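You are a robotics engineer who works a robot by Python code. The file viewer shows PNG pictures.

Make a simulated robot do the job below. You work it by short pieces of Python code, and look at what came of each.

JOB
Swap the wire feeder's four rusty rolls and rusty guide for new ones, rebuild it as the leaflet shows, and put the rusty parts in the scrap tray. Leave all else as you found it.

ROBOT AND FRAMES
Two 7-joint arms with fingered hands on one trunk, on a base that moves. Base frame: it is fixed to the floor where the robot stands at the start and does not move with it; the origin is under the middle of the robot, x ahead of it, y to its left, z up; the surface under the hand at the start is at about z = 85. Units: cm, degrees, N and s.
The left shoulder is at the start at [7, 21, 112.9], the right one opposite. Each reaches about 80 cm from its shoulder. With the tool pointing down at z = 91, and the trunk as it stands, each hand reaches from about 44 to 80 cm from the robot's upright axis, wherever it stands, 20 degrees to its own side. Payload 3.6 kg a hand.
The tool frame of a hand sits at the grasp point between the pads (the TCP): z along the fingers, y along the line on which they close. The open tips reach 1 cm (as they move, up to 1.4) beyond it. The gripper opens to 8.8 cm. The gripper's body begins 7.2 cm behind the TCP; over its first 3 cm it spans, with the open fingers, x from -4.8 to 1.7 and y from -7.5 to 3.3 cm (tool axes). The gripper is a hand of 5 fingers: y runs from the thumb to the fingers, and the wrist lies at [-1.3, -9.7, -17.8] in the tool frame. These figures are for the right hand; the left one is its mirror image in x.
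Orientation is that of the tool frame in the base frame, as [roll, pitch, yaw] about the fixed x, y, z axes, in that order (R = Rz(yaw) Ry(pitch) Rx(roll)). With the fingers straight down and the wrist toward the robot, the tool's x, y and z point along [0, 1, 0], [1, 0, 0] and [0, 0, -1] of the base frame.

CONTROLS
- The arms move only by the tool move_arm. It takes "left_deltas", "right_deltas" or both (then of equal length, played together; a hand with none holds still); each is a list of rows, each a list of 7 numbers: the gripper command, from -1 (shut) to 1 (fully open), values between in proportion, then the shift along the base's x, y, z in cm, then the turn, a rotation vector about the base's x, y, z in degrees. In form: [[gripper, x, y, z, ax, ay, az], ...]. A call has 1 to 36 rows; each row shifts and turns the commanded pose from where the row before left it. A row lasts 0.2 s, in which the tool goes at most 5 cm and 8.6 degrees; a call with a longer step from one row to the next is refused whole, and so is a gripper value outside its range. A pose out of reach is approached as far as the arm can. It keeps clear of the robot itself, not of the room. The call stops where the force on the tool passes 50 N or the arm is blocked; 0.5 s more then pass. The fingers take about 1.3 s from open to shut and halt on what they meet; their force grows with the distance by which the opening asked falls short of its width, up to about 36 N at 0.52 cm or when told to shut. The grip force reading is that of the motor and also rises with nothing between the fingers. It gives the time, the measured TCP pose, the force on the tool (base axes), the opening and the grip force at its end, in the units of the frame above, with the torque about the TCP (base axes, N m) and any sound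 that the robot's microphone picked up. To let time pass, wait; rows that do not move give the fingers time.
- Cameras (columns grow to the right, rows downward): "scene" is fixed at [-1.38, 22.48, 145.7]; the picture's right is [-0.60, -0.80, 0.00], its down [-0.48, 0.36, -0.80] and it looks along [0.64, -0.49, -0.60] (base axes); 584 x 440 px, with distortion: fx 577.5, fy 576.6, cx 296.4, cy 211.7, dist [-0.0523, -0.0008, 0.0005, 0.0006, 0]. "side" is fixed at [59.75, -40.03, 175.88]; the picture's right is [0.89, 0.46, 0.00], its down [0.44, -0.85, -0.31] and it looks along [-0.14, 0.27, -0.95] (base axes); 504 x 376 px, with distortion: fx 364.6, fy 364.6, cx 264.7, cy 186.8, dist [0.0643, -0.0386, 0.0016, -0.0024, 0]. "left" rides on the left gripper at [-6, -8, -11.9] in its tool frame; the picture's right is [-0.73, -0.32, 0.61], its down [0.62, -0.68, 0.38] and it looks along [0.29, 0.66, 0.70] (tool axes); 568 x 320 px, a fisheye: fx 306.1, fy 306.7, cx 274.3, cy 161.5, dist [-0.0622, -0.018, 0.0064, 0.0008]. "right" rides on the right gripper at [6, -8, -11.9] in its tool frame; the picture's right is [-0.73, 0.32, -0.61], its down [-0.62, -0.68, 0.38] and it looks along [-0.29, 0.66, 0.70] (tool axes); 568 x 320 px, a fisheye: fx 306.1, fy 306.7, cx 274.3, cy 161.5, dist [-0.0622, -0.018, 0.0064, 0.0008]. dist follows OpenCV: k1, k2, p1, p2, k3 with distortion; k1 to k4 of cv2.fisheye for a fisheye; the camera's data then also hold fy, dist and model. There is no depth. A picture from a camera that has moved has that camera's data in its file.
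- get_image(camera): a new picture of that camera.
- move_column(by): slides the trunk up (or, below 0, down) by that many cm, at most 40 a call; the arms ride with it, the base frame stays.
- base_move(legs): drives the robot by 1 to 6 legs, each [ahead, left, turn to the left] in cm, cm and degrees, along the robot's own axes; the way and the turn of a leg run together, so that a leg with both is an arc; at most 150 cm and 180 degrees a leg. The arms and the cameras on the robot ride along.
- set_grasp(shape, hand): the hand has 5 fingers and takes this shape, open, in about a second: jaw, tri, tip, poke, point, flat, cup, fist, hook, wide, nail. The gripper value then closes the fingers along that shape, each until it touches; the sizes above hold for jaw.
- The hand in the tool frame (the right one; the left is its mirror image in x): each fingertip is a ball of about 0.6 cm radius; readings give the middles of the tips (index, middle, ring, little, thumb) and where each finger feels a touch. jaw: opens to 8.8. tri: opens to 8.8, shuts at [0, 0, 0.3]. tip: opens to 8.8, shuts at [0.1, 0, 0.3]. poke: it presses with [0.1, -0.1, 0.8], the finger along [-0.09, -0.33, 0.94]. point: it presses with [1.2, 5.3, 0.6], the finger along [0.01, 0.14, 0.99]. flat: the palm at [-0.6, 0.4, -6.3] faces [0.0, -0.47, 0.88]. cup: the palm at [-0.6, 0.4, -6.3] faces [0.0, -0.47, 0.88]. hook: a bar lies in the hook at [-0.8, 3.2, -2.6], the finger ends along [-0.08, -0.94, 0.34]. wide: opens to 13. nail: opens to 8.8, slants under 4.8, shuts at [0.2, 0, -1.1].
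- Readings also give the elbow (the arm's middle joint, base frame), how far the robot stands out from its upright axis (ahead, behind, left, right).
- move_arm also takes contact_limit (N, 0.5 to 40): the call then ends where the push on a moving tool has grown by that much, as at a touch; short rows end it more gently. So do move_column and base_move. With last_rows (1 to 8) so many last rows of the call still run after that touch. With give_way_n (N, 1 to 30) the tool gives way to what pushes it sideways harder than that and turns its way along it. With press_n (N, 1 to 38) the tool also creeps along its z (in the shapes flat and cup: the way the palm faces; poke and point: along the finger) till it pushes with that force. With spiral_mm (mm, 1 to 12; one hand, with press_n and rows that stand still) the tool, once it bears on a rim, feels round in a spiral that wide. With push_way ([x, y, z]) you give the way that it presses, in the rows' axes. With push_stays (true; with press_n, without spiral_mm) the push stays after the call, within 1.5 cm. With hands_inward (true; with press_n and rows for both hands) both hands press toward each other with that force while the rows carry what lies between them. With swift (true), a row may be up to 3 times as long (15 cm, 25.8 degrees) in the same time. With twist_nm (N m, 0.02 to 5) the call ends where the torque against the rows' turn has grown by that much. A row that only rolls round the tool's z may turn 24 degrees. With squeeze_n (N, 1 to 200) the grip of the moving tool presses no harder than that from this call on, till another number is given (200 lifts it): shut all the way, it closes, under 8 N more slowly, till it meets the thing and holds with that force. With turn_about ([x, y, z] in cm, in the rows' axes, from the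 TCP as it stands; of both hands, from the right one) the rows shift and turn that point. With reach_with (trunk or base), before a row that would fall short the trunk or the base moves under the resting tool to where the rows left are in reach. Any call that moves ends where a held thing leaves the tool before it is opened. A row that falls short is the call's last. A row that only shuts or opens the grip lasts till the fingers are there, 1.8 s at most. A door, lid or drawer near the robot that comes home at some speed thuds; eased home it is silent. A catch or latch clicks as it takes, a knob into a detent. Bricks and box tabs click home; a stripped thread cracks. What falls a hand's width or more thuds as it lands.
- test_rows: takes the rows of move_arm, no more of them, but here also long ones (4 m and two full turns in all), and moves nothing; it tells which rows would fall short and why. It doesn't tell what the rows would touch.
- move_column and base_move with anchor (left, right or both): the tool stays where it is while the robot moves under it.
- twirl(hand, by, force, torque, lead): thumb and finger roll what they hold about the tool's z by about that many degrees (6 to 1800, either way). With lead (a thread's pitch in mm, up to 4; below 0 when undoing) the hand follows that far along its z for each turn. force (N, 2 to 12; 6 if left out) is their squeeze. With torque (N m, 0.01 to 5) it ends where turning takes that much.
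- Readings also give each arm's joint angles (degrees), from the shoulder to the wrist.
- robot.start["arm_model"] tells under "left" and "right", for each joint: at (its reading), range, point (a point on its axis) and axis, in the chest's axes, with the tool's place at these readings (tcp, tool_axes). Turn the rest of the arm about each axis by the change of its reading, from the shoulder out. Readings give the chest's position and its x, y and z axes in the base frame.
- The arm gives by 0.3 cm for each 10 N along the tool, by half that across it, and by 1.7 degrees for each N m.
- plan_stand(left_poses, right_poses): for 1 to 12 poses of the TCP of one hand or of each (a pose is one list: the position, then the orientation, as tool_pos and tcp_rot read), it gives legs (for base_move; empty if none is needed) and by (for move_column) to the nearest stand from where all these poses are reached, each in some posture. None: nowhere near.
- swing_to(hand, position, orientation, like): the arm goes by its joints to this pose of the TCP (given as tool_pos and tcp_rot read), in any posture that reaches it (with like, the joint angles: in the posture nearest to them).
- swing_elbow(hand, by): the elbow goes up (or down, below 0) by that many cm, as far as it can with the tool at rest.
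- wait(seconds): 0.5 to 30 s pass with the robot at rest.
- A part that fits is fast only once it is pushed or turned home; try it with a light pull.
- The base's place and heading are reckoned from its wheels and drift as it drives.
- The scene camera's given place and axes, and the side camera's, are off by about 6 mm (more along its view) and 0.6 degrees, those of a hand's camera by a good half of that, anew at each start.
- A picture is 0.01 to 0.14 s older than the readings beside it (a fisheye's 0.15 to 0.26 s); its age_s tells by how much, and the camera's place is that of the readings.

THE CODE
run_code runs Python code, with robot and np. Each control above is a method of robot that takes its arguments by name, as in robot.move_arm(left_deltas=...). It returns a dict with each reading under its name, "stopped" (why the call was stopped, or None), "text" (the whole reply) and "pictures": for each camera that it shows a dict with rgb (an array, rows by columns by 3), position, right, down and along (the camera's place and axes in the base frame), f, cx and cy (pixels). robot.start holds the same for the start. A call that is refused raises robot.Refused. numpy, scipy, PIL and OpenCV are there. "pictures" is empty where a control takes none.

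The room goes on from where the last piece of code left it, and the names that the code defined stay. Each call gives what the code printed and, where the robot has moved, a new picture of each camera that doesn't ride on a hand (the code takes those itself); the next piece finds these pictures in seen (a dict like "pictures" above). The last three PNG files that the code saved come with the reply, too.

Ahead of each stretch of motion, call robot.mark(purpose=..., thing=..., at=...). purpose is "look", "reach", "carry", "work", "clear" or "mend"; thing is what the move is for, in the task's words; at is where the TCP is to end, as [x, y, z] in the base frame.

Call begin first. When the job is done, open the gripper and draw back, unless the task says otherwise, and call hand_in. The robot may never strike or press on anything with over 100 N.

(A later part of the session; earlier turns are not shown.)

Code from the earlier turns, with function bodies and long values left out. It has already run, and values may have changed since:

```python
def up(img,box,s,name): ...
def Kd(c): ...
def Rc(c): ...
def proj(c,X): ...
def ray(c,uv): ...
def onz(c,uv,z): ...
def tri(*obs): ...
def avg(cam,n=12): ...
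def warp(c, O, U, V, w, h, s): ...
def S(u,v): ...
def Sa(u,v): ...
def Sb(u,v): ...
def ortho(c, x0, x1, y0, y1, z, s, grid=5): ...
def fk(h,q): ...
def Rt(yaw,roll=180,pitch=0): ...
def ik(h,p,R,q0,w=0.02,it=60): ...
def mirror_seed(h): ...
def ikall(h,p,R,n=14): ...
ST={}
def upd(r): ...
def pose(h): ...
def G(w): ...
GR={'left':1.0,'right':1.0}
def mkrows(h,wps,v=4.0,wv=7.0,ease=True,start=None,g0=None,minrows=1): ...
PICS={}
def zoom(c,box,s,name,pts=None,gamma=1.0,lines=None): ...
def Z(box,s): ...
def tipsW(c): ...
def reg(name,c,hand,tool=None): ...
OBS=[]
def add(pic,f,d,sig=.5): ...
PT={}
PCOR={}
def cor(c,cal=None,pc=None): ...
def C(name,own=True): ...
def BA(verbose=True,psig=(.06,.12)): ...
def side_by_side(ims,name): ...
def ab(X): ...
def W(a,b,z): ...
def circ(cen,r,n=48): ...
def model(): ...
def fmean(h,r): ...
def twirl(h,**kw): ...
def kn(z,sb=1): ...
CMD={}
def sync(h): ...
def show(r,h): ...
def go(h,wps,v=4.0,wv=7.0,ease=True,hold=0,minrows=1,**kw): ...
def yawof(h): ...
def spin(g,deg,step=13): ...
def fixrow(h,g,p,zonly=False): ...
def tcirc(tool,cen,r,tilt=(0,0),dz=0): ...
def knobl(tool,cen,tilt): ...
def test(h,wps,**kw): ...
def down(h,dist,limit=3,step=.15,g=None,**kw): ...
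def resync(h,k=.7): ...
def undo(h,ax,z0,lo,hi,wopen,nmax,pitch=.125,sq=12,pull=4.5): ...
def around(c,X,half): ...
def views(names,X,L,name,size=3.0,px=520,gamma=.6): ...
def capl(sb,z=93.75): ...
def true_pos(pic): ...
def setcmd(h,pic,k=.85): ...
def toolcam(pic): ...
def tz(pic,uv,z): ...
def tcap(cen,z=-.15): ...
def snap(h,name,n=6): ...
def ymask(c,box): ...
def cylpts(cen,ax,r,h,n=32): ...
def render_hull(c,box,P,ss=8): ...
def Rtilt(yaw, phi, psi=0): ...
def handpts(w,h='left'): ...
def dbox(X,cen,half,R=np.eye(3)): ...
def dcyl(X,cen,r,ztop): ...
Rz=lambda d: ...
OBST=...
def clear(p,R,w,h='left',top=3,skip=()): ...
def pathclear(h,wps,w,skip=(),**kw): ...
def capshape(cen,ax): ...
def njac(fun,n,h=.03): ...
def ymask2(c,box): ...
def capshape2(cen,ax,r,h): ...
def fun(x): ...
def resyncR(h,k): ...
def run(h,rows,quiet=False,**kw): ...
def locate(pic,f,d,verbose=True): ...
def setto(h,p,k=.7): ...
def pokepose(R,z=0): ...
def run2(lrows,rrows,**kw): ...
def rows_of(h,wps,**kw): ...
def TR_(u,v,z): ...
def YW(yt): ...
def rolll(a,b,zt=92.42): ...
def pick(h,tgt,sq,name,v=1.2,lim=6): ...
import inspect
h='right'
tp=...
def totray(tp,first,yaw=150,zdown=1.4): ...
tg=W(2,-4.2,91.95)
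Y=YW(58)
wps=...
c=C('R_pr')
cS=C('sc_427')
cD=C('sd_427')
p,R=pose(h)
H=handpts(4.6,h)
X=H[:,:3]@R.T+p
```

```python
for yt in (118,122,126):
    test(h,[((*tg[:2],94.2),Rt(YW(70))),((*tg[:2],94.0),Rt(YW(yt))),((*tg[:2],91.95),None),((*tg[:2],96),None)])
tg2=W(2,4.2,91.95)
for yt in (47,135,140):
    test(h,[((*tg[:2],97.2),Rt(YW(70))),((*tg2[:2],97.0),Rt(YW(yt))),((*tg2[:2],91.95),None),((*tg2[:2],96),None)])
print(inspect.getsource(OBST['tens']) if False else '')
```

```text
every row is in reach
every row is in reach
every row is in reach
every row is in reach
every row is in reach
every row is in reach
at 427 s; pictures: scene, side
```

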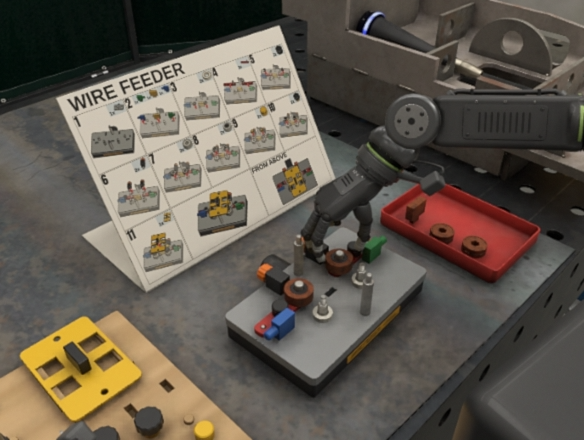

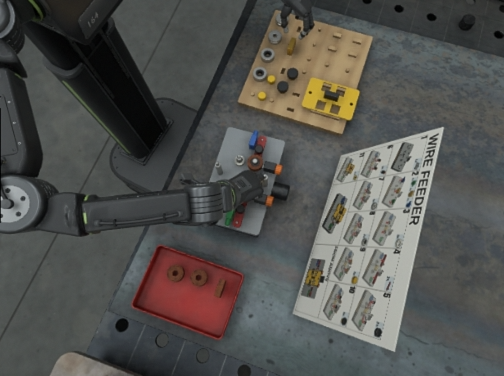

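```python
wps=[((tg[0]-.1,tg[1]-.1,94.2),Rt(YW(70))),((*tg[:2],94.0),Rt(YW(115))),((*tg[:2],93.4),Rt(YW(124)))]
print(clear(tg,Rt(YW(124)),4.6,h,5,skip=('feeder','fparts','tens')))
r=go(h,wps,wv=6)
snap(h,'R_pr1'); c=C('R_pr1')
zoom(c,(120,80,380,320),4,'c.png',gamma=.7,lines=rolll(2,-4.2),pts=[PT['studR'],W(2,-4.2,93.26),PT['studL']])
```

```text
[(0.4, 'postF', 43), (4.1, 'postN', 9), (5.7, 'table', 0), (17.5, 'leaflet', 60), (22.6, 'board', 42)]
t 431.0 stop None pos [44.08, -19.81, 93.33] rot [179.9, 0.1, -134.6] F [-0.3, 0.3, -0.3] T [-0.01, 0.01, 0.0] w 4.65 ff 0.0 q [92, 27, -128, 56, 148, -80, -125]
at 431 s; pictures: scene, side, c.png
```

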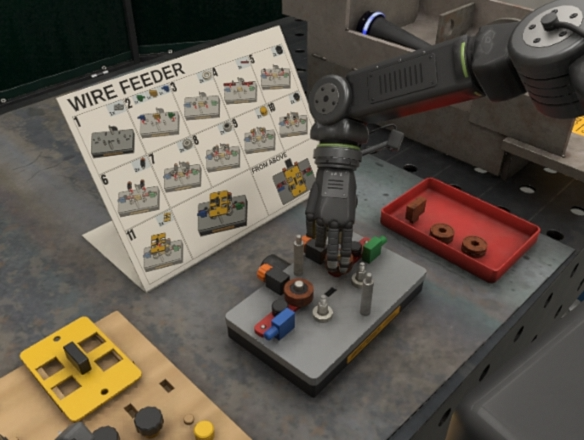

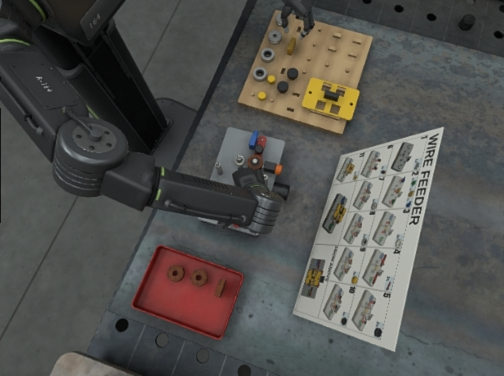

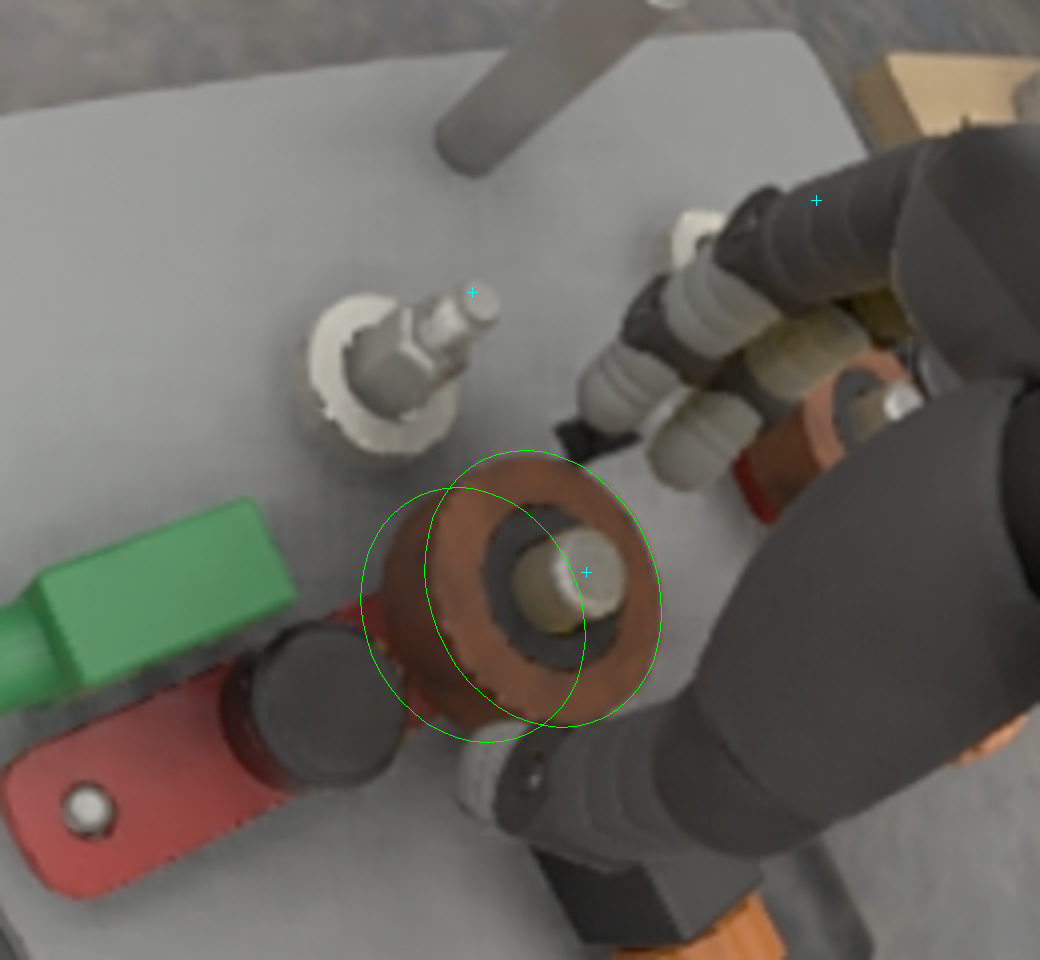

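```python
r=pick(h,tg,9,'R_pr2',lim=5)
if not r['stopped']:
    tp=TR_(0.5,-3.2,87); robot.mark(purpose='carry',thing='right rusty pressure roll',at=tp.round(1).tolist())
    r=run(h,[[-1,0,0,d,0,0,0] for d in (.2,.3,.4,.5,.5,.5,.5,.5,.3)],contact_limit=4)
    snap(h,'R_pr3')
    side_by_side([zoom(PICS[n],(120,100,380,320),2.8,None,gamma=.7) for n in ('R_pr2','R_pr3')],'c.png')
```

```text
t 432.1 stop None pos [44.07, -19.84, 91.88] rot [179.9, 0.1, -134.7] F [-0.2, 0.0, 0.0] T [0.02, 0.0, -0.01] w 4.65 ff 0.0 q [90, 27, -127, 54, 148, -80, -126]
t 433.4 stop None pos [44.05, -19.81, 91.84] rot [179.9, 0.1, -134.6] F [-0.71, 0.63, -0.08] T [0.01, 0.0, 0.01] w 3.24 ff 9.6 q [90, 27, -127, 54, 148, -80, -126]
[[0.75, 2.19, 0.26], [-0.78, 2.29, 0.26], [-2.2, -0.67, -4.89], [-2.98, -0.7, -5.36], [-0.05, -2.22, 0.13]] [[0.6, 1.91, 0.32], [-0.6, 1.87, 0.24], None, None, [-0.06, -1.81, 0.18]]
t 435.7 stop None pos [44.01, -19.51, 95.52] rot [179.9, 0.1, -134.7] F [0.0, 0.2, -1.5] T [0.02, 0.01, 0.0] w 3.16 ff 8.6 q [97, 27, -132, 59, 152, -80, -125]
at 436 s; pictures: scene, side, c.png
```

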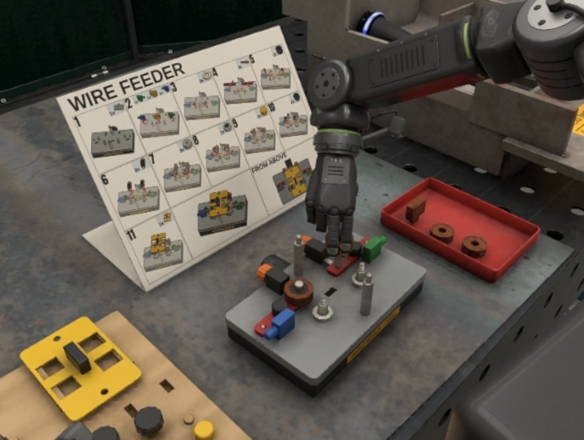

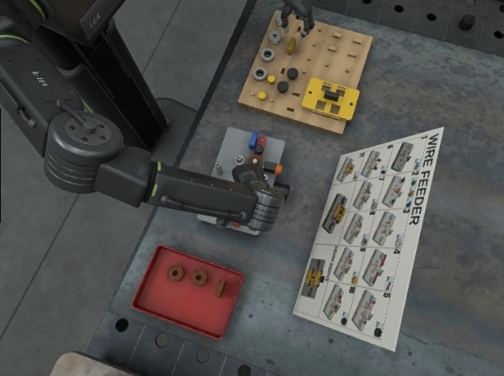

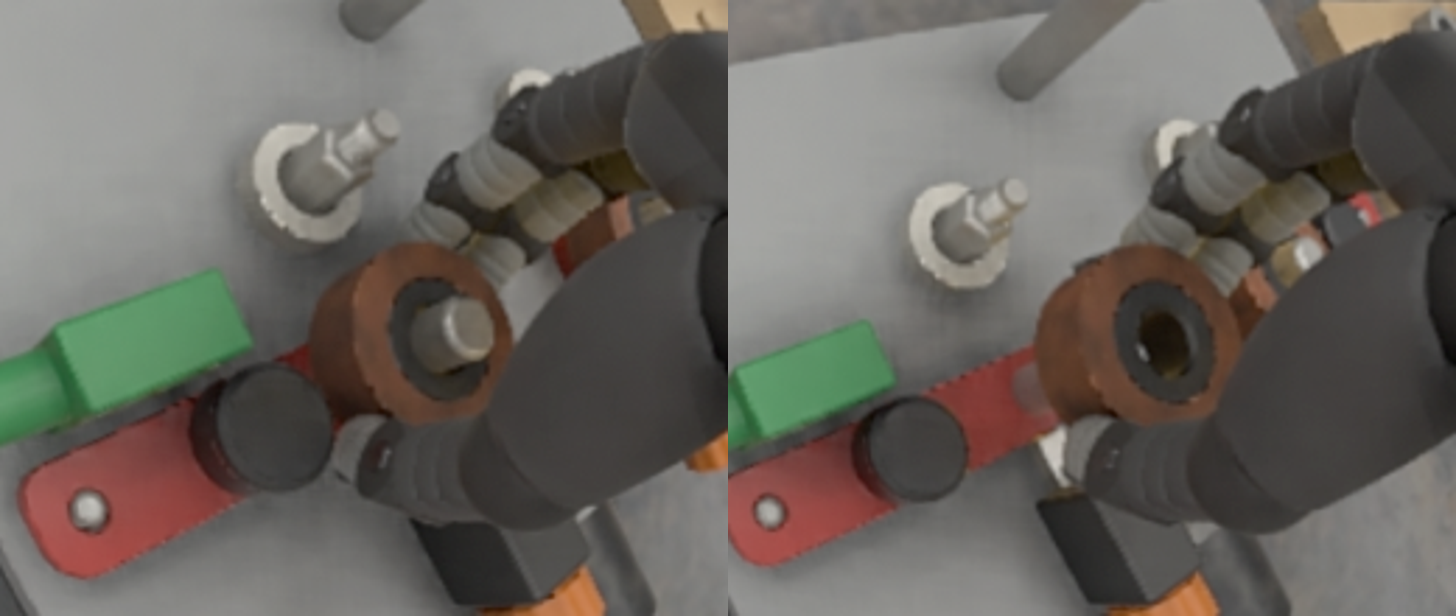

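```python
cS=C('sc_404')
for uv in [(440,165),(510,175),(530,185),(580,190),(330,85)]:
    print(uv,onz(cS,uv,85).round(1))
print(ST['right_elbow'])
for yaw in (180,195,210):
    print(yaw,tp)
    test(h,[((44,-26,96.5),Rt(220)),((tp[0],tp[1]+7,95),Rt(yaw+5)),((tp[0],tp[1],91),Rt(yaw)),((tp[0],tp[1],87),Rt(yaw)),((tp[0],tp[1],91),Rt(yaw)),((42,-30,97),Rt(215)),((*tg2[:2],97),Rt(YW(137))),(tg2,None)])
```

```text
(440, 165) [ 59.5 -60.1  85. ]
(510, 175) [ 48.8 -68.5  85. ]
(530, 185) [ 44.3 -68.6  85. ]
(580, 190) [ 37.4 -75.   85. ]
(330, 85) [102.3 -67.2  85. ]
[25.97, -33.13, 126.01]
180 [ 43.9812306  -47.89563468  87.        ]
right hand would fall short: row 8, 9, 10 (row 8: joint 5, 6 at its end (1 is at the shoulder); short by 1.4 cm and 1.0 degrees; another posture of the arm reaches the last pose; with reach_with the robot looks for a place from which the rows are in reach)
195 [ 43.9812306  -47.89563468  87.        ]
right hand would fall short: row 4, 6, 7, 8, 20 (row 4: joint 3, 5, 6 at its end (1 is at the shoulder); short by 3.9 cm and 5.0 degrees; another posture of the arm reaches the last pose; with reach_with the robot looks for a place from which the rows are in reach)
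210 [ 43.9812306  -47.89563468  87.        ]
right hand would fall short: row 3, 4, 5, 6, 7, 8, 20 (row 3: joint 3, 5, 6 at its end (1 is at the shoulder); short by 2.1 cm and 1.0 degrees; another posture of the arm reaches the last pose; with reach_with the robot looks for a place from which the rows are in reach)
at 436 s; pictures: scene, side
```

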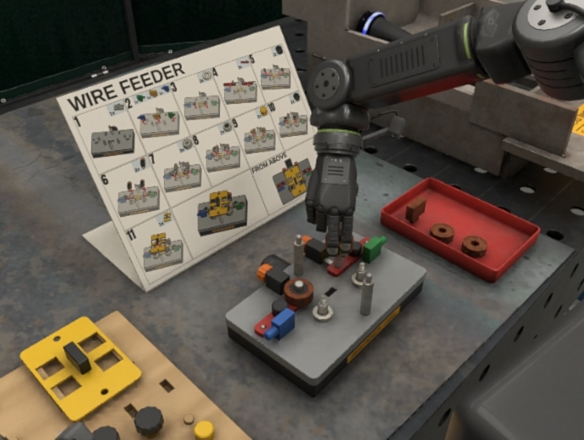

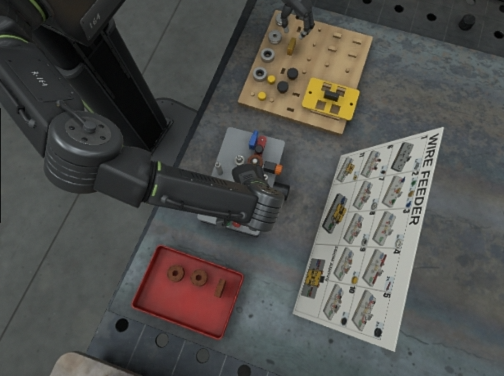

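```python
r=totray(tp,[((43.8,-22,96.6),Rt(216)),((43.6,-31,96.6),Rt(185))],zdown=1.4)
snap('right','R_t3'); zoom(PICS['R_t3'],(0,0,568,320),2,'c.png',gamma=.7)
```

```text
every row is in reach
t 439.5 stop None pos [43.82, -47.91, 88.02] rot [-179.7, 0.1, 150.1] F [0.3, -1.0, -0.2] T [0.05, 0.03, 0.0] w 3.14 ff 8.8 q [68, 57, -97, 39, 143, -64, -98]
t 441.4 stop stopped in row 5 (right hand): the force on the tool changed by as muc pos [43.92, -48.05, 86.91] rot [-179.8, 0.2, 150.1] F [-1.1, -0.6, 0.2] T [0.08, -0.03, 0.0] w 3.14 ff 8.5 q [67, 54, -96, 34, 144, -66, -100]
at 441 s; pictures: scene, side, c.png
```

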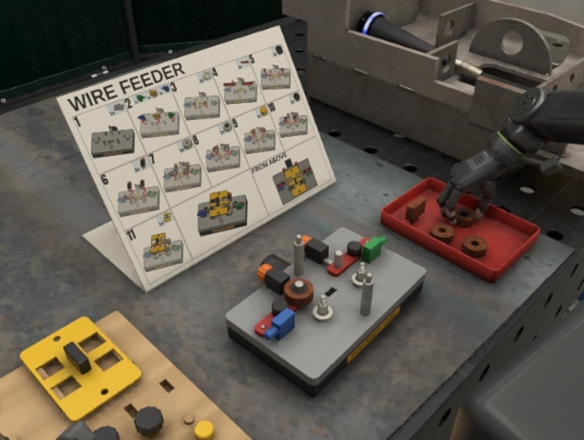

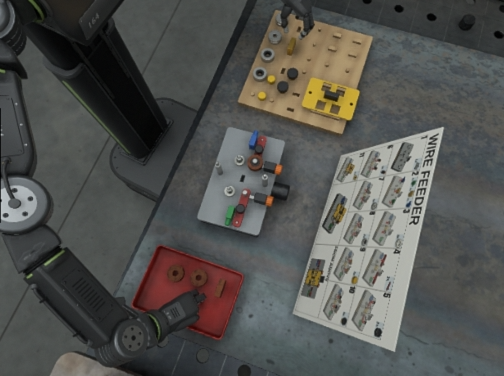

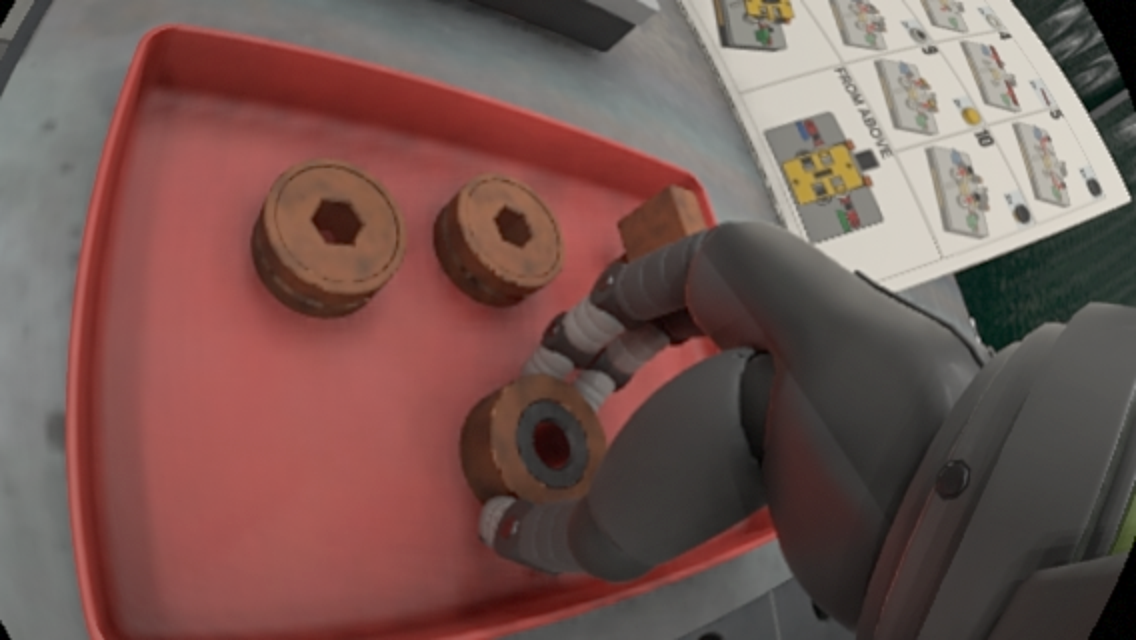

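```python
robot.mark(purpose='clear',thing='rusty pressure roll',at=[43.5,-40,96])
run(h,[[G(4.7),0,0,0,0,0,0]],quiet=True)
p=CMD[h][0]
go(h,[((p[0],p[1],89.8),Rt(150),G(4.7),2.5),((43.6,-44,94.5),Rt(150)),((43.2,-36,97.5),Rt(151))],quiet=True)
tg=W(2,4.2,91.95); tg[:2]=(tg[:2]+PT['axL'][:2])/2
robot.mark(purpose='reach',thing='left rusty pressure roll',at=tg.round(1).tolist())
upd(robot.set_grasp(shape='tip',hand='right')); GR[h]=1
Y=YW(53)
wps=[((42.3,-24,98.6),Rt(153),G(4.8)),(W(1,1.5,98.4),Rt(Y)),((tg[0]-.2,tg[1]-.5,96.2),Rt(Y),None,2.5),((*tg[:2],93.9),Rt(Y),None,1.2)]
test(h,wps)
r=go(h,wps)
snap(h,'R_pl'); c=C('R_pl'); print(CMD[h][0],ST['right_fingertips'],ST.get('right_touch'))
zoom(c,(120,80,380,320),4,'c.png',gamma=.7,lines=rolll(2,4.2),pts=[PT['studR'],PT['axL'],PT['studL']])
```

```text
every row is in reach
t 450.1 stop None pos [42.61, -11.59, 94.17] rot [179.9, 0.2, 154.5] F [-0.2, -0.2, -0.1] T [-0.01, -0.01, 0.01] w 4.76 ff 0.1 q [88, 46, -110, 99, 96, -33, -18]
[ 42.45382979 -11.46740908  93.981     ] [[0.05, 3.04, 0.23], [-0.77, -0.3, -3.96], [-2.18, -0.58, -4.59], [-3.02, -0.75, -5.2], [-0.02, -3.15, 0.32]] [[0.61, 1.79, 0.44], [-0.6, 1.91, 0.33], None, None, [0.04, -1.94, 0.19]]
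at 450 s; pictures: scene, side, c.png
```

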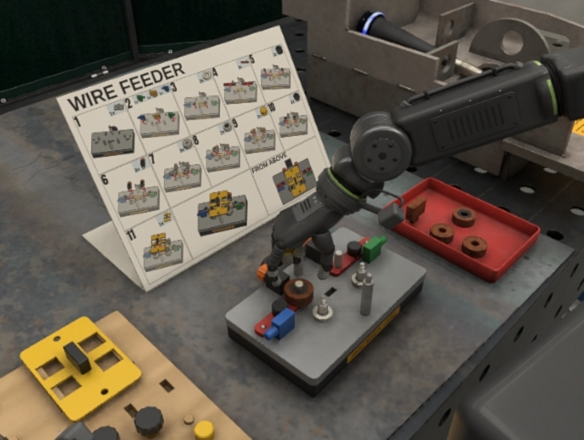

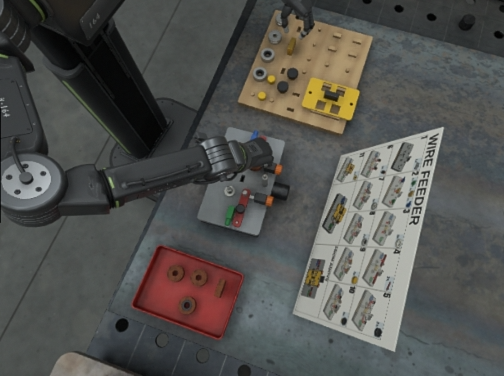

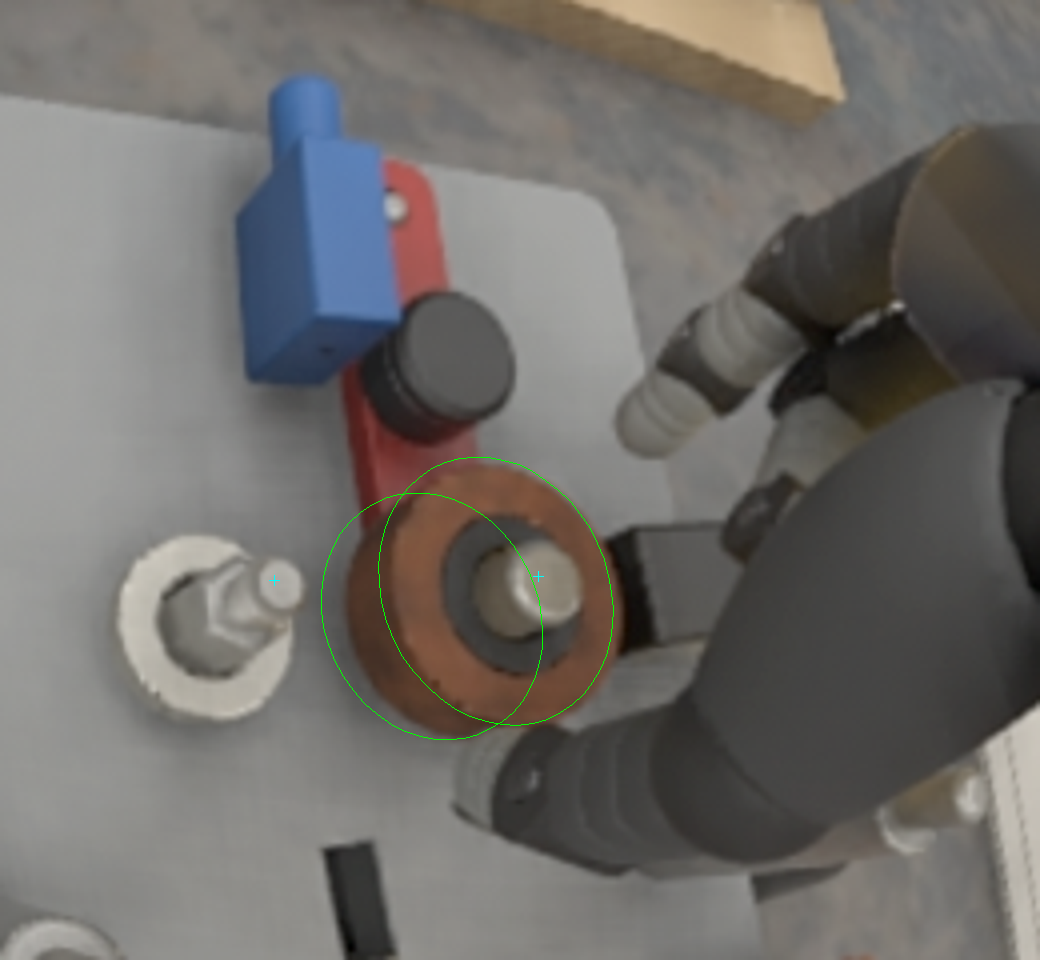

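```python
r=pick(h,tg+[-.02,0,-.05],8,'R_pl2',lim=5)
if not r['stopped']:
    tp=TR_(-5.5,-3.2,87); robot.mark(purpose='carry',thing='left rusty pressure roll',at=tp.round(1).tolist())
    r=run(h,[[-1,0,0,d,0,0,0] for d in (.2,.3,.4,.5,.5,.5,.5,.5,.3)],contact_limit=4)
    snap(h,'R_pl3')
    side_by_side([zoom(PICS[n],(120,100,380,320),2.8,None,gamma=.7) for n in ('R_pl2','R_pl3')],'c.png')
```

```text
t 451.5 stop None pos [42.32, -11.5, 91.93] rot [179.9, 0.2, 154.4] F [0.3, 0.6, 0.2] T [-0.04, 0.01, 0.0] w 4.76 ff 0.1 q [85, 45, -111, 98, 94, -30, -18]
t 453.2 stop None pos [42.3, -11.46, 91.89] rot [179.9, 0.2, 154.5] F [0.22, 0.14, 0.02] T [0.03, 0.0, -0.01] w 3.33 ff 8.3 q [85, 45, -111, 98, 94, -30, -18]
[[-0.09, 2.29, 0.26], [-0.76, -0.33, -4.63], [-2.15, -0.62, -5.09], [-2.96, -0.77, -5.71], [-0.06, -2.23, 0.2]] [[-0.02, 1.87, 0.34], None, None, None, [0.11, -1.84, 0.15]]
t 455.5 stop None pos [42.42, -11.49, 95.57] rot [179.9, 0.2, 154.5] F [-0.4, -0.2, -2.3] T [-0.04, 0.0, -0.04] w 3.18 ff 7.9 q [91, 46, -111, 101, 97, -33, -16]
at 456 s; pictures: scene, side, c.png
```

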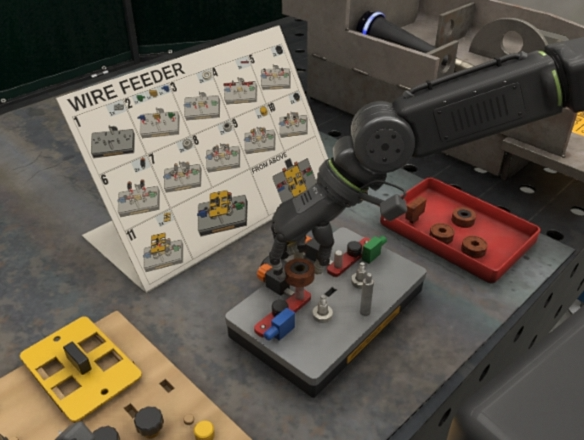

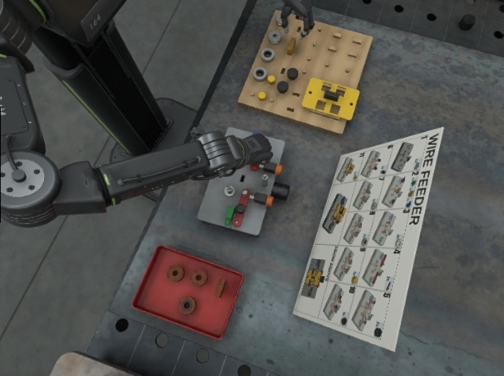

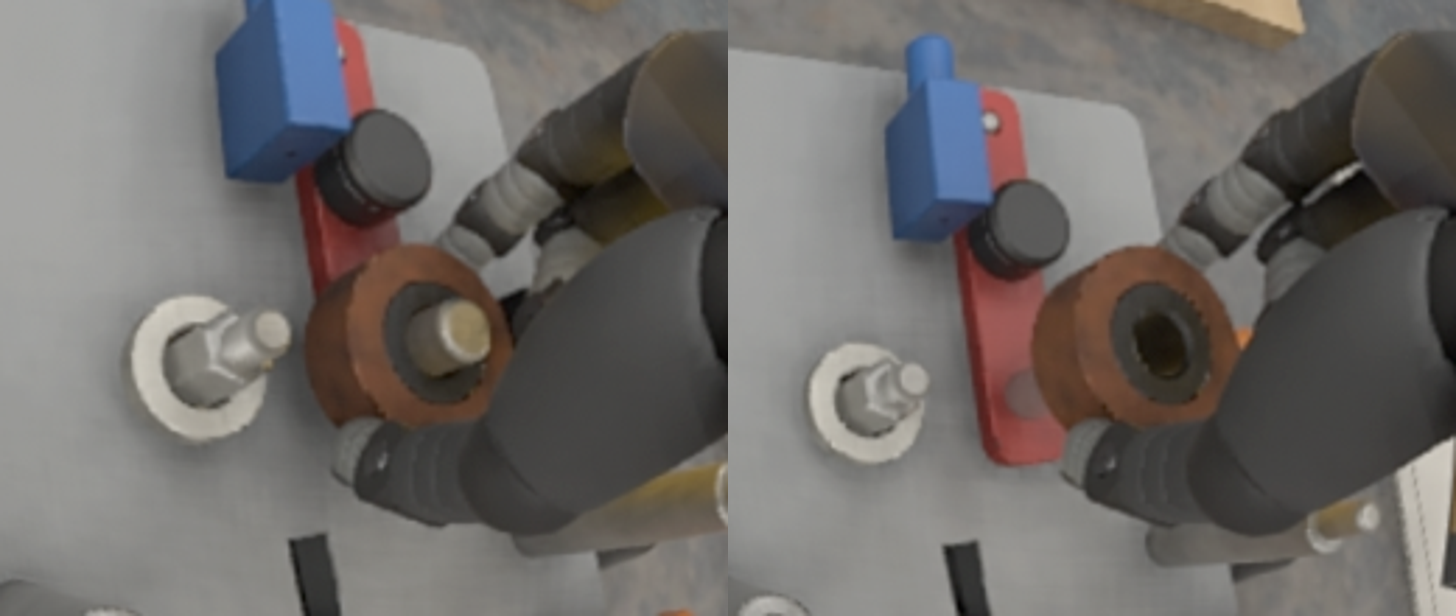

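```python
r=totray(tp,[(W(.6,2.2,97.0),Rt(154)),(W(-.3,-3,97.3),Rt(154)),(W(-1.5,-12,97.0),Rt(153))],yaw=147,zdown=1.3)
snap('right','R_t4'); zoom(PICS['R_t4'],(0,0,568,320),2,'c.png',gamma=.7)
```

```text
every row is in reach
t 458.8 stop None pos [38.17, -48.67, 88.27] rot [179.8, -0.2, 147.2] F [-0.1, 0.0, -0.4] T [-0.02, -0.02, -0.03] w 3.15 ff 8.2 q [70, 72, -100, 62, 142, -56, -93]
t 461.0 stop stopped in row 5 (right hand): the force on the tool changed by as muc pos [38.07, -48.79, 86.94] rot [179.8, -0.2, 147.3] F [-0.2, -1.1, 0.4] T [-0.01, -0.01, 0.0] w 3.16 ff 7.8 q [67, 71, -99, 60, 144, -55, -95]
at 461 s; pictures: scene, side, c.png
```

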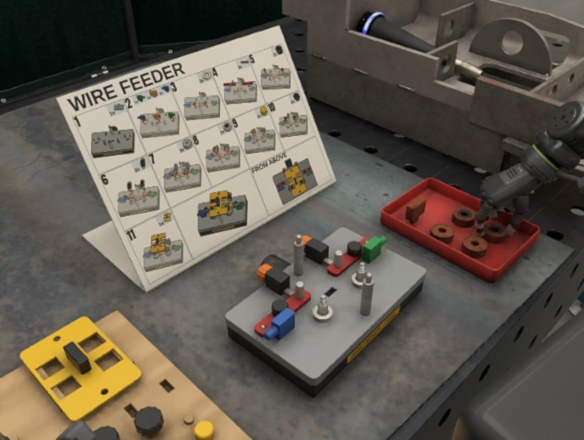

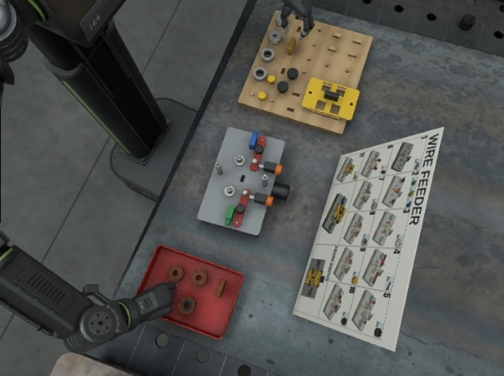

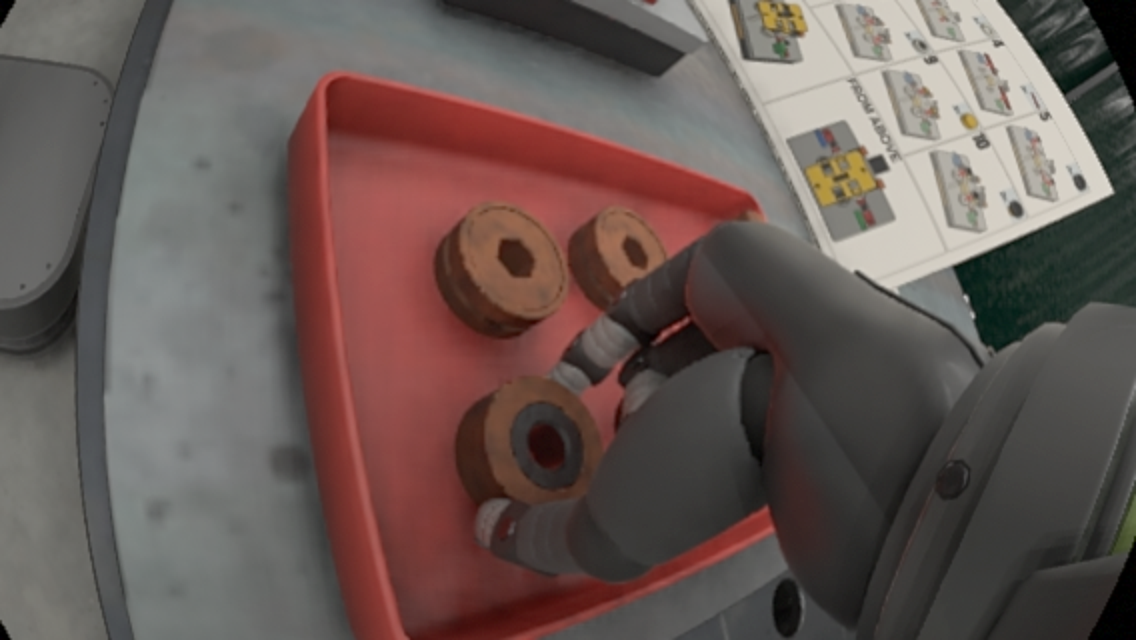

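```python
tcR=toolcam('R_t4')
pts={'dL':W(-2,4.2,93),'dR':W(-2,-4.2,93),'pL':W(2,4.2,93),'pR':W(2,-4.2,93),'slot':W(0,0,90)}
for P,yaw in [((40,-37,96),150),((42,-36,98),150),((44,-36,98),160),((46,-36,98),160),((42,-36,100),160),((40,-36,98),140),((44,-35,100),150)]:
    R=Rt(yaw); X=np.array(list(pts.values())); u=proj(tcR,(X-np.array(P))@R)
    print(P,yaw,u.round().astype(int).tolist(),np.linalg.norm((X[-1]-np.array(P))@R-tcR['position']).round(1))
```

```text
(40, -37, 96) 150 [[222, -13], [235, 41], [252, -2], [269, 51], [228, 35]] 32.9
(42, -36, 98) 150 [[195, -2], [203, 55], [227, 7], [241, 63], [202, 46]] 32.7
(44, -36, 98) 160 [[214, 2], [211, 54], [244, 15], [248, 68], [215, 50]] 33.3
(46, -36, 98) 160 [[198, -6], [192, 45], [230, 7], [230, 58], [199, 42]] 33.0
(42, -36, 100) 160 [[220, 22], [219, 76], [249, 34], [253, 88], [221, 69]] 35.0
(40, -36, 98) 140 [[177, -5], [196, 54], [209, -1], [232, 56], [190, 42]] 32.3
(44, -35, 100) 150 [[169, 10], [173, 70], [202, 18], [211, 76], [177, 59]] 32.8
at 461 s; pictures: none, as the robot has not moved
```

```python
robot.mark(purpose='clear',thing='rusty pressure roll',at=[44,-36,101])
run(h,[[G(4.7),0,0,0,0,0,0]],quiet=True)
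p=CMD[h][0]
go(h,[((p[0],p[1],90.0),Rt(147),G(4.7),2.5),((40.5,-44,96),Rt(150)),((44,-36,101),Rt(155))])
snap('right','R_park'); snap('scene','sc_bare'); snap('side','sd_bare'); snap('left','L_g94b')
BA(verbose=False,psig=(.1,.2))
print({k:v.round(2).tolist() for k,v in PT.items()})
print([(o[1],o[2].round(1).tolist()) for o in OBS if o[0]=='L_g94'])
zoom(PICS['R_park'],(0,0,568,320),2,'a.png',gamma=.7)
zoom(PICS['L_g94b'],(0,0,568,320),2.4,'b.png',gamma=.7)
```

```text
t 465.3 stop None pos [44.02, -35.89, 101.06] rot [-179.7, 0.0, 155.1] F [-0.6, -0.4, 0.2] T [0.03, -0.03, 0.0] w 4.93 ff 0.0 q [89, 68, -98, 80, 124, -61, -64]
{'FLfl': [43.43, -11.09, 96.06], 'FLfr': [43.95, -13.74, 96.1], 'FLnl': [41.17, -11.59, 95.97], 'FLnr': [41.75, -14.25, 95.93], 'FRfl': [44.6, -16.85, 96.07], 'FRfr': [45.16, -19.48, 96.05], 'FRnl': [42.39, -17.35, 96.14], 'FRnr': [42.86, -19.89, 96.08], 'Gfi': [43.44, -23.75, 92.8], 'Gni': [42.22, -24.03, 92.72], 'Hfl': [42.94, -14.98, 98.14], 'Hfr': [43.2, -16.16, 98.21], 'Hnl': [39.12, -15.69, 98.27], 'Hnr': [39.47, -16.88, 98.22], 'NLfl': [39.53, -11.93, 96.0], 'NLfr': [40.03, -14.56, 96.07], 'NLnl': [37.26, -12.39, 96.0], 'NLnr': [37.8, -15.09, 96.05], 'NRfl': [40.62, -17.74, 96.19], 'NRfr': [41.25, -20.29, 95.98], 'NRnl': [38.43, -18.08, 95.98], 'NRnr': [38.96, -20.74, 96.02], 'akL': [41.55, -7.72, 92.16], 'akR': [44.84, -23.34, 92.13], 'apL': [40.91, -4.56, 90.84], 'apR': [45.41, -26.5, 90.88], 'bFR': [58.34, 8.24, 87.01], 'lBL': [60.69, 2.83, 86.02], 'lBR': [66.52, -38.73, 85.9], 'lTL': [75.54, 5.01, 111.89], 'lTR': [81.38, -36.56, 112.07], 'peg1': [36.98, 8.66, 87.54], 'pinF': [46.93, -14.77, 96.68], 'pinN': [35.56, -17.1, 96.76], 'sl1': [42.85, 8.45, 87.11], 'sl2': [42.12, 13.41, 87.13], 'r1nl': [48.0, 11.37, 87.8], 'r1nr': [48.21, 10.28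, 87.76], 'r2nl': [46.58, 20.17, 87.89], 'gLf': [41.45, -13.88, 92.78], 'gLn': [40.2, -14.13, 92.76], 'gRf': [42.19, -17.76, 92.83], 'gRn': [40.98, -18.0, 92.77], 'kL': [38.45, -12.23, 94.76], 'kR': [40.06, -20.43, 94.95], 'yL': [42.41, -11.44, 93.71], 'yR': [43.97, -19.62, 93.78], 'studL': [38.44, -12.23, 93.52], 'peg0': [31.44, 7.89, 87.55], 'roll1': [30.57, 13.99, 88.64], 'sl3': [35.53, 18.56, 87.17], 'studR': [40.1, -20.43, 93.54], 'axL': [42.42, -11.43, 93.27], 'roll2': [29.63, 20.53, 88.68]}
[('sl1', [471.0, 69.9]), ('sl2', [434.1, 97.7]), ('sl3', [420.5, 191.3]), ('peg1', [509.6, 113.5]), ('peg0', [553.5, 163.5]), ('roll1', [508.5, 211.0]), ('roll2', [428.0, 277.1]), ('kBp', [407.1, 130.8]), ('kAp', [466.0, 106.3]), ('cCp', [534.6, 130.5]), ('cDp', [483.0, 168.2]), ('ngRf', [338.5, 214.4]), ('ngRn', [349.1, 230.8])]
at 465 s; pictures: scene, side, a.png, b.png
```

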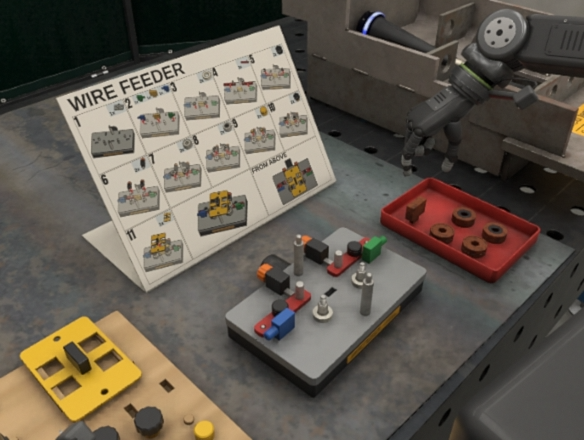

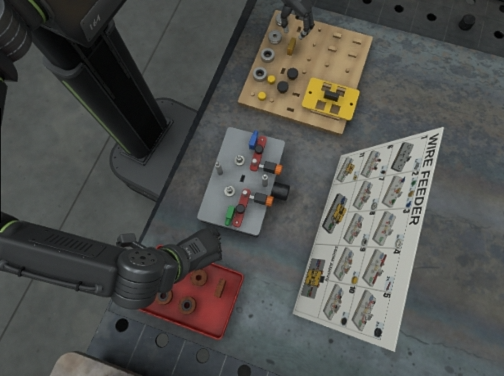

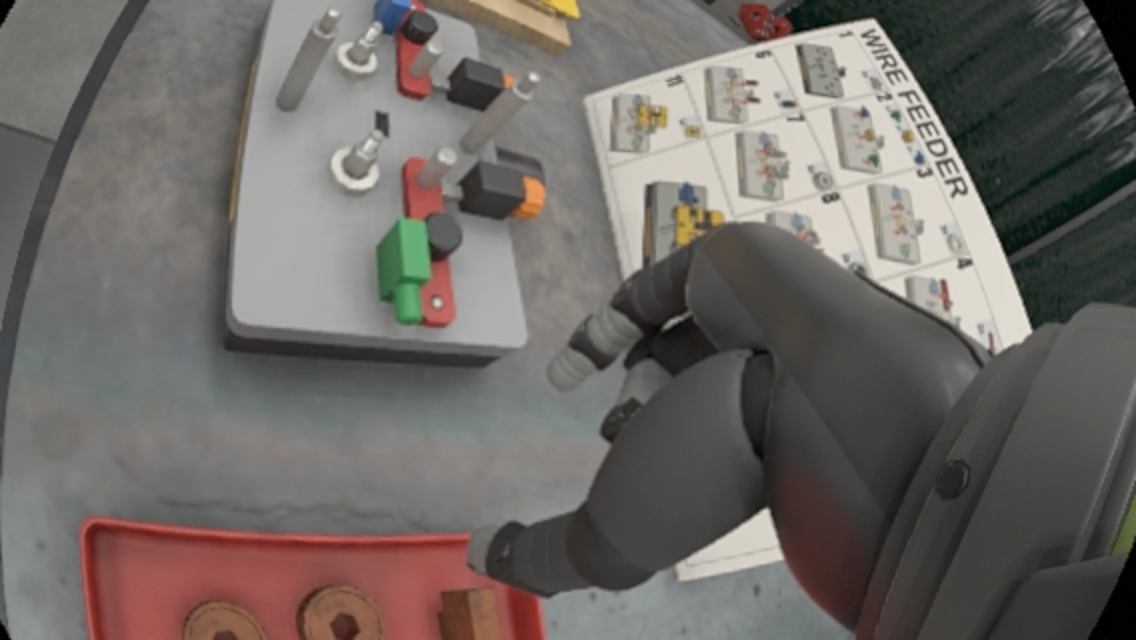

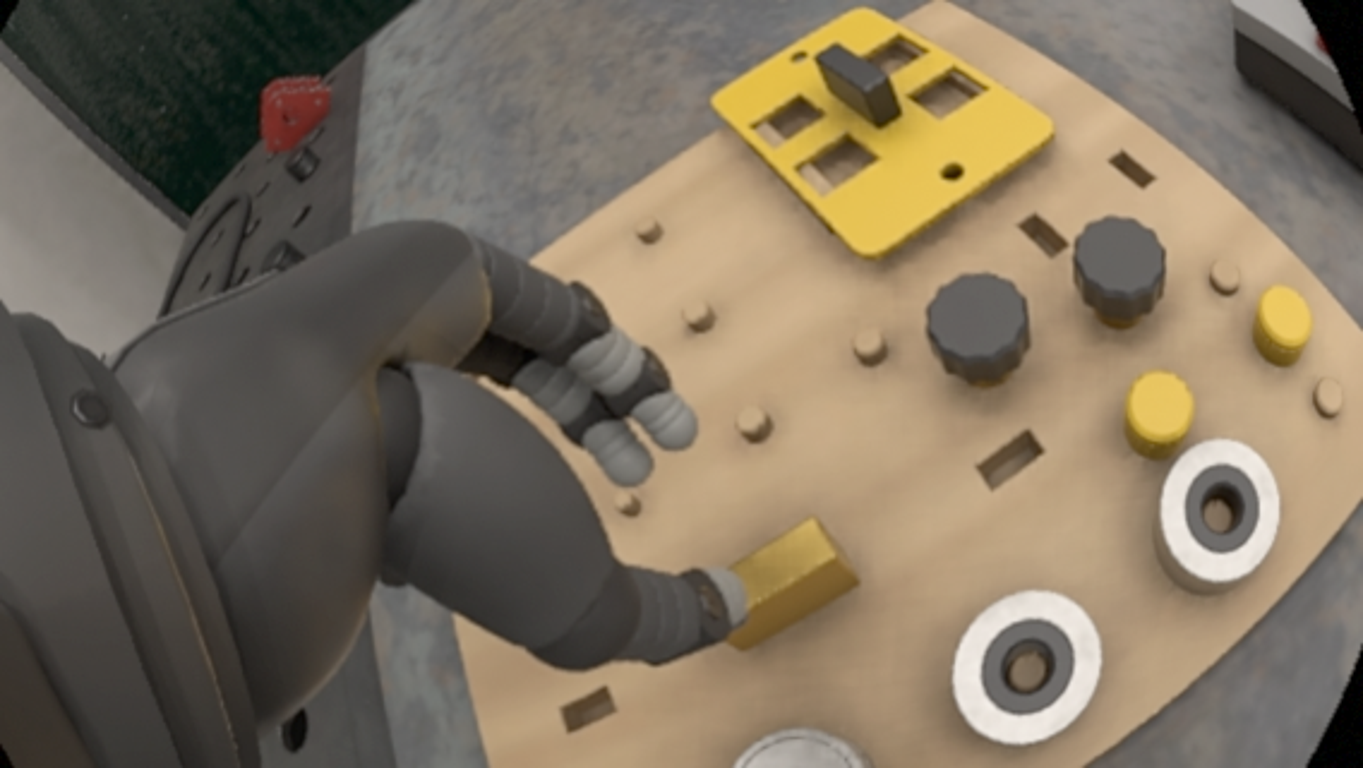

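```python
h='left'
c=C('L_g94'); 
zoom(c,(220,170,380,320),6,'a.png',gamma=.8)
for n,uv in [('Rf',(338.5,214.4)),('Rn',(349.1,230.8))]:
    print(n,[onz(c,uv,z).round(2).tolist() for z in (89.8,90.2,90.4)])
print('sl3',onz(c,(420.5,191.3),87.15),'sl4',onz(c,(588/2.4-.3,708/2.4-.3),87.15),'base corner',onz(c,(858/2.4-.3,581/2.4-.3),87.15),onz(c,(744/2.4-.3,649/2.4-.3),87.15))
print(PCOR['L_g94'],c['tool'][0],PICS['L_g94b']['tool'][0],CMD['left'][0])
```

```text
Rf [[35.49, 24.15, 89.8], [35.3, 24.08, 90.2], [35.2, 24.05, 90.4]]
Rn [[34.18, 23.88, 89.8], [34.01, 23.82, 90.2], [33.93, 23.79, 90.4]]
sl3 [35.5212711  18.56257026 87.15      ] sl4 [33.51398927 33.34615297 87.15      ] base corner [34.25051152 24.00039587 87.15      ] [33.66842224 27.80036116 87.15      ]
[-0.00757893 -0.06291522 -0.04121748  0.06297759  0.01284016 -0.16000446] [34.92 26.3  94.25] [34.9  26.17 94.2 ] [34.769 26.309 94.218]
at 465 s; pictures: a.png
```

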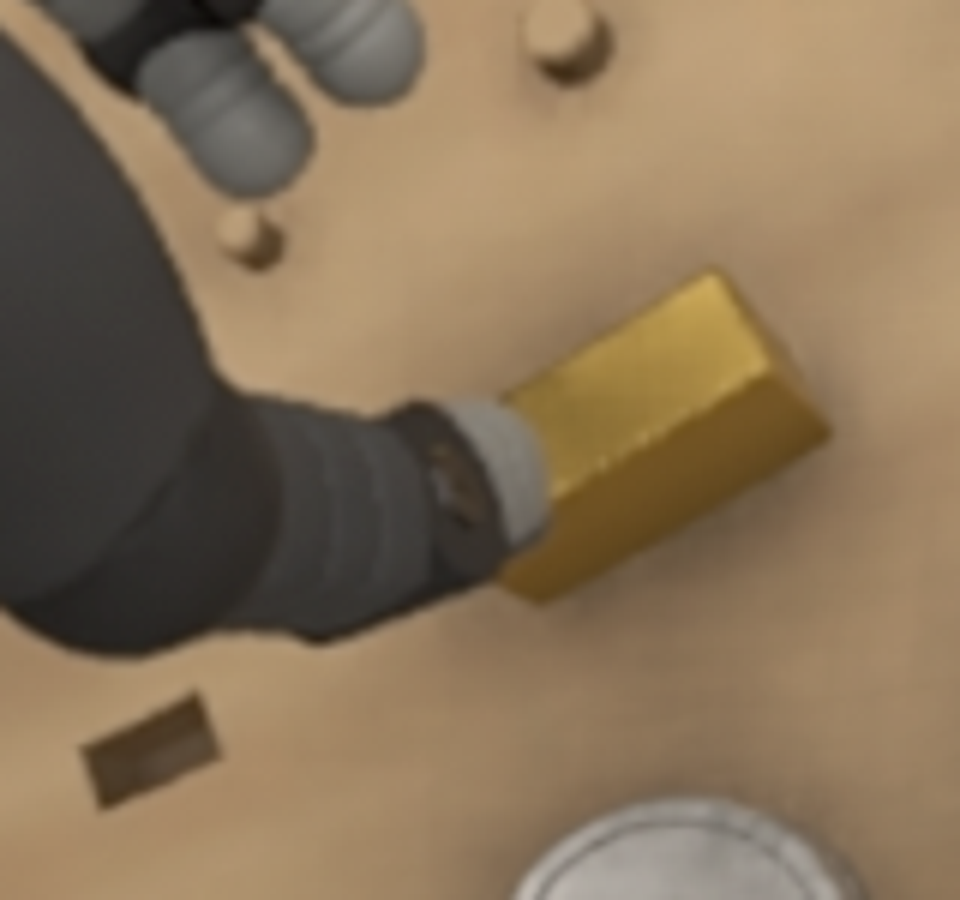

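```python
names=['R_dl3','R_pr','R_pl3','R_pr3']
BX={}
ims=[]
for n in names[:3]+['R_park']:
    c=C(n); box=around(c,W(0,0,89.7),24); BX[n]=box; ims.append(zoom(c,box,8,None,gamma=.7,lines=[np.array([W(-.4,-1,89.7),W(.4,-1,89.7),W(.4,1,89.7),W(-.4,1,89.7),W(-.4,-1,89.7)])]))
side_by_side(ims,'a.png'); print(BX)
```

```text
{'R_dl3': (181, 279, 229, 327), 'R_pr': (171, 147, 219, 195), 'R_pl3': (174, 281, 222, 329), 'R_park': (162, 40, 210, 88)}
at 465 s; pictures: a.png
```

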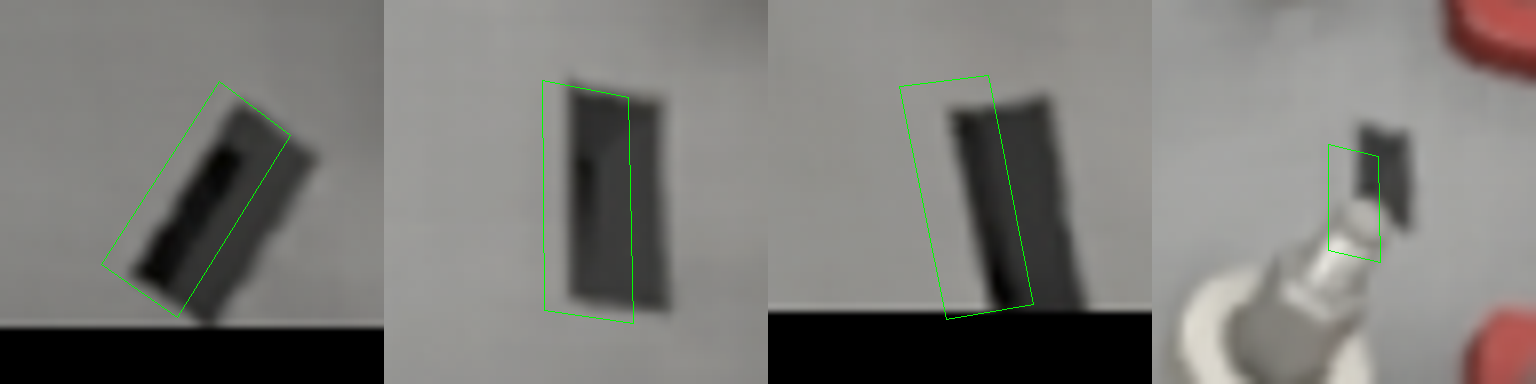

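```python
K=['studL','studR','axL','pinN','pinF','akL','akR','apL','apR']
P=[PT[k] for k in K]+[W(2,-4.2,93.26)]
zoom(C('R_park'),(130,0,290,170),6,'a.png',gamma=.8,pts=P)
zoom(C('sc_bare'),(250,225,390,345),8,'b.png',gamma=.8,pts=P)
zoom(C('sd_bare'),(205,125,295,235),9,'c.png',gamma=.8,pts=P)
```

```text
at 465 s; pictures: a.png, b.png, c.png
```

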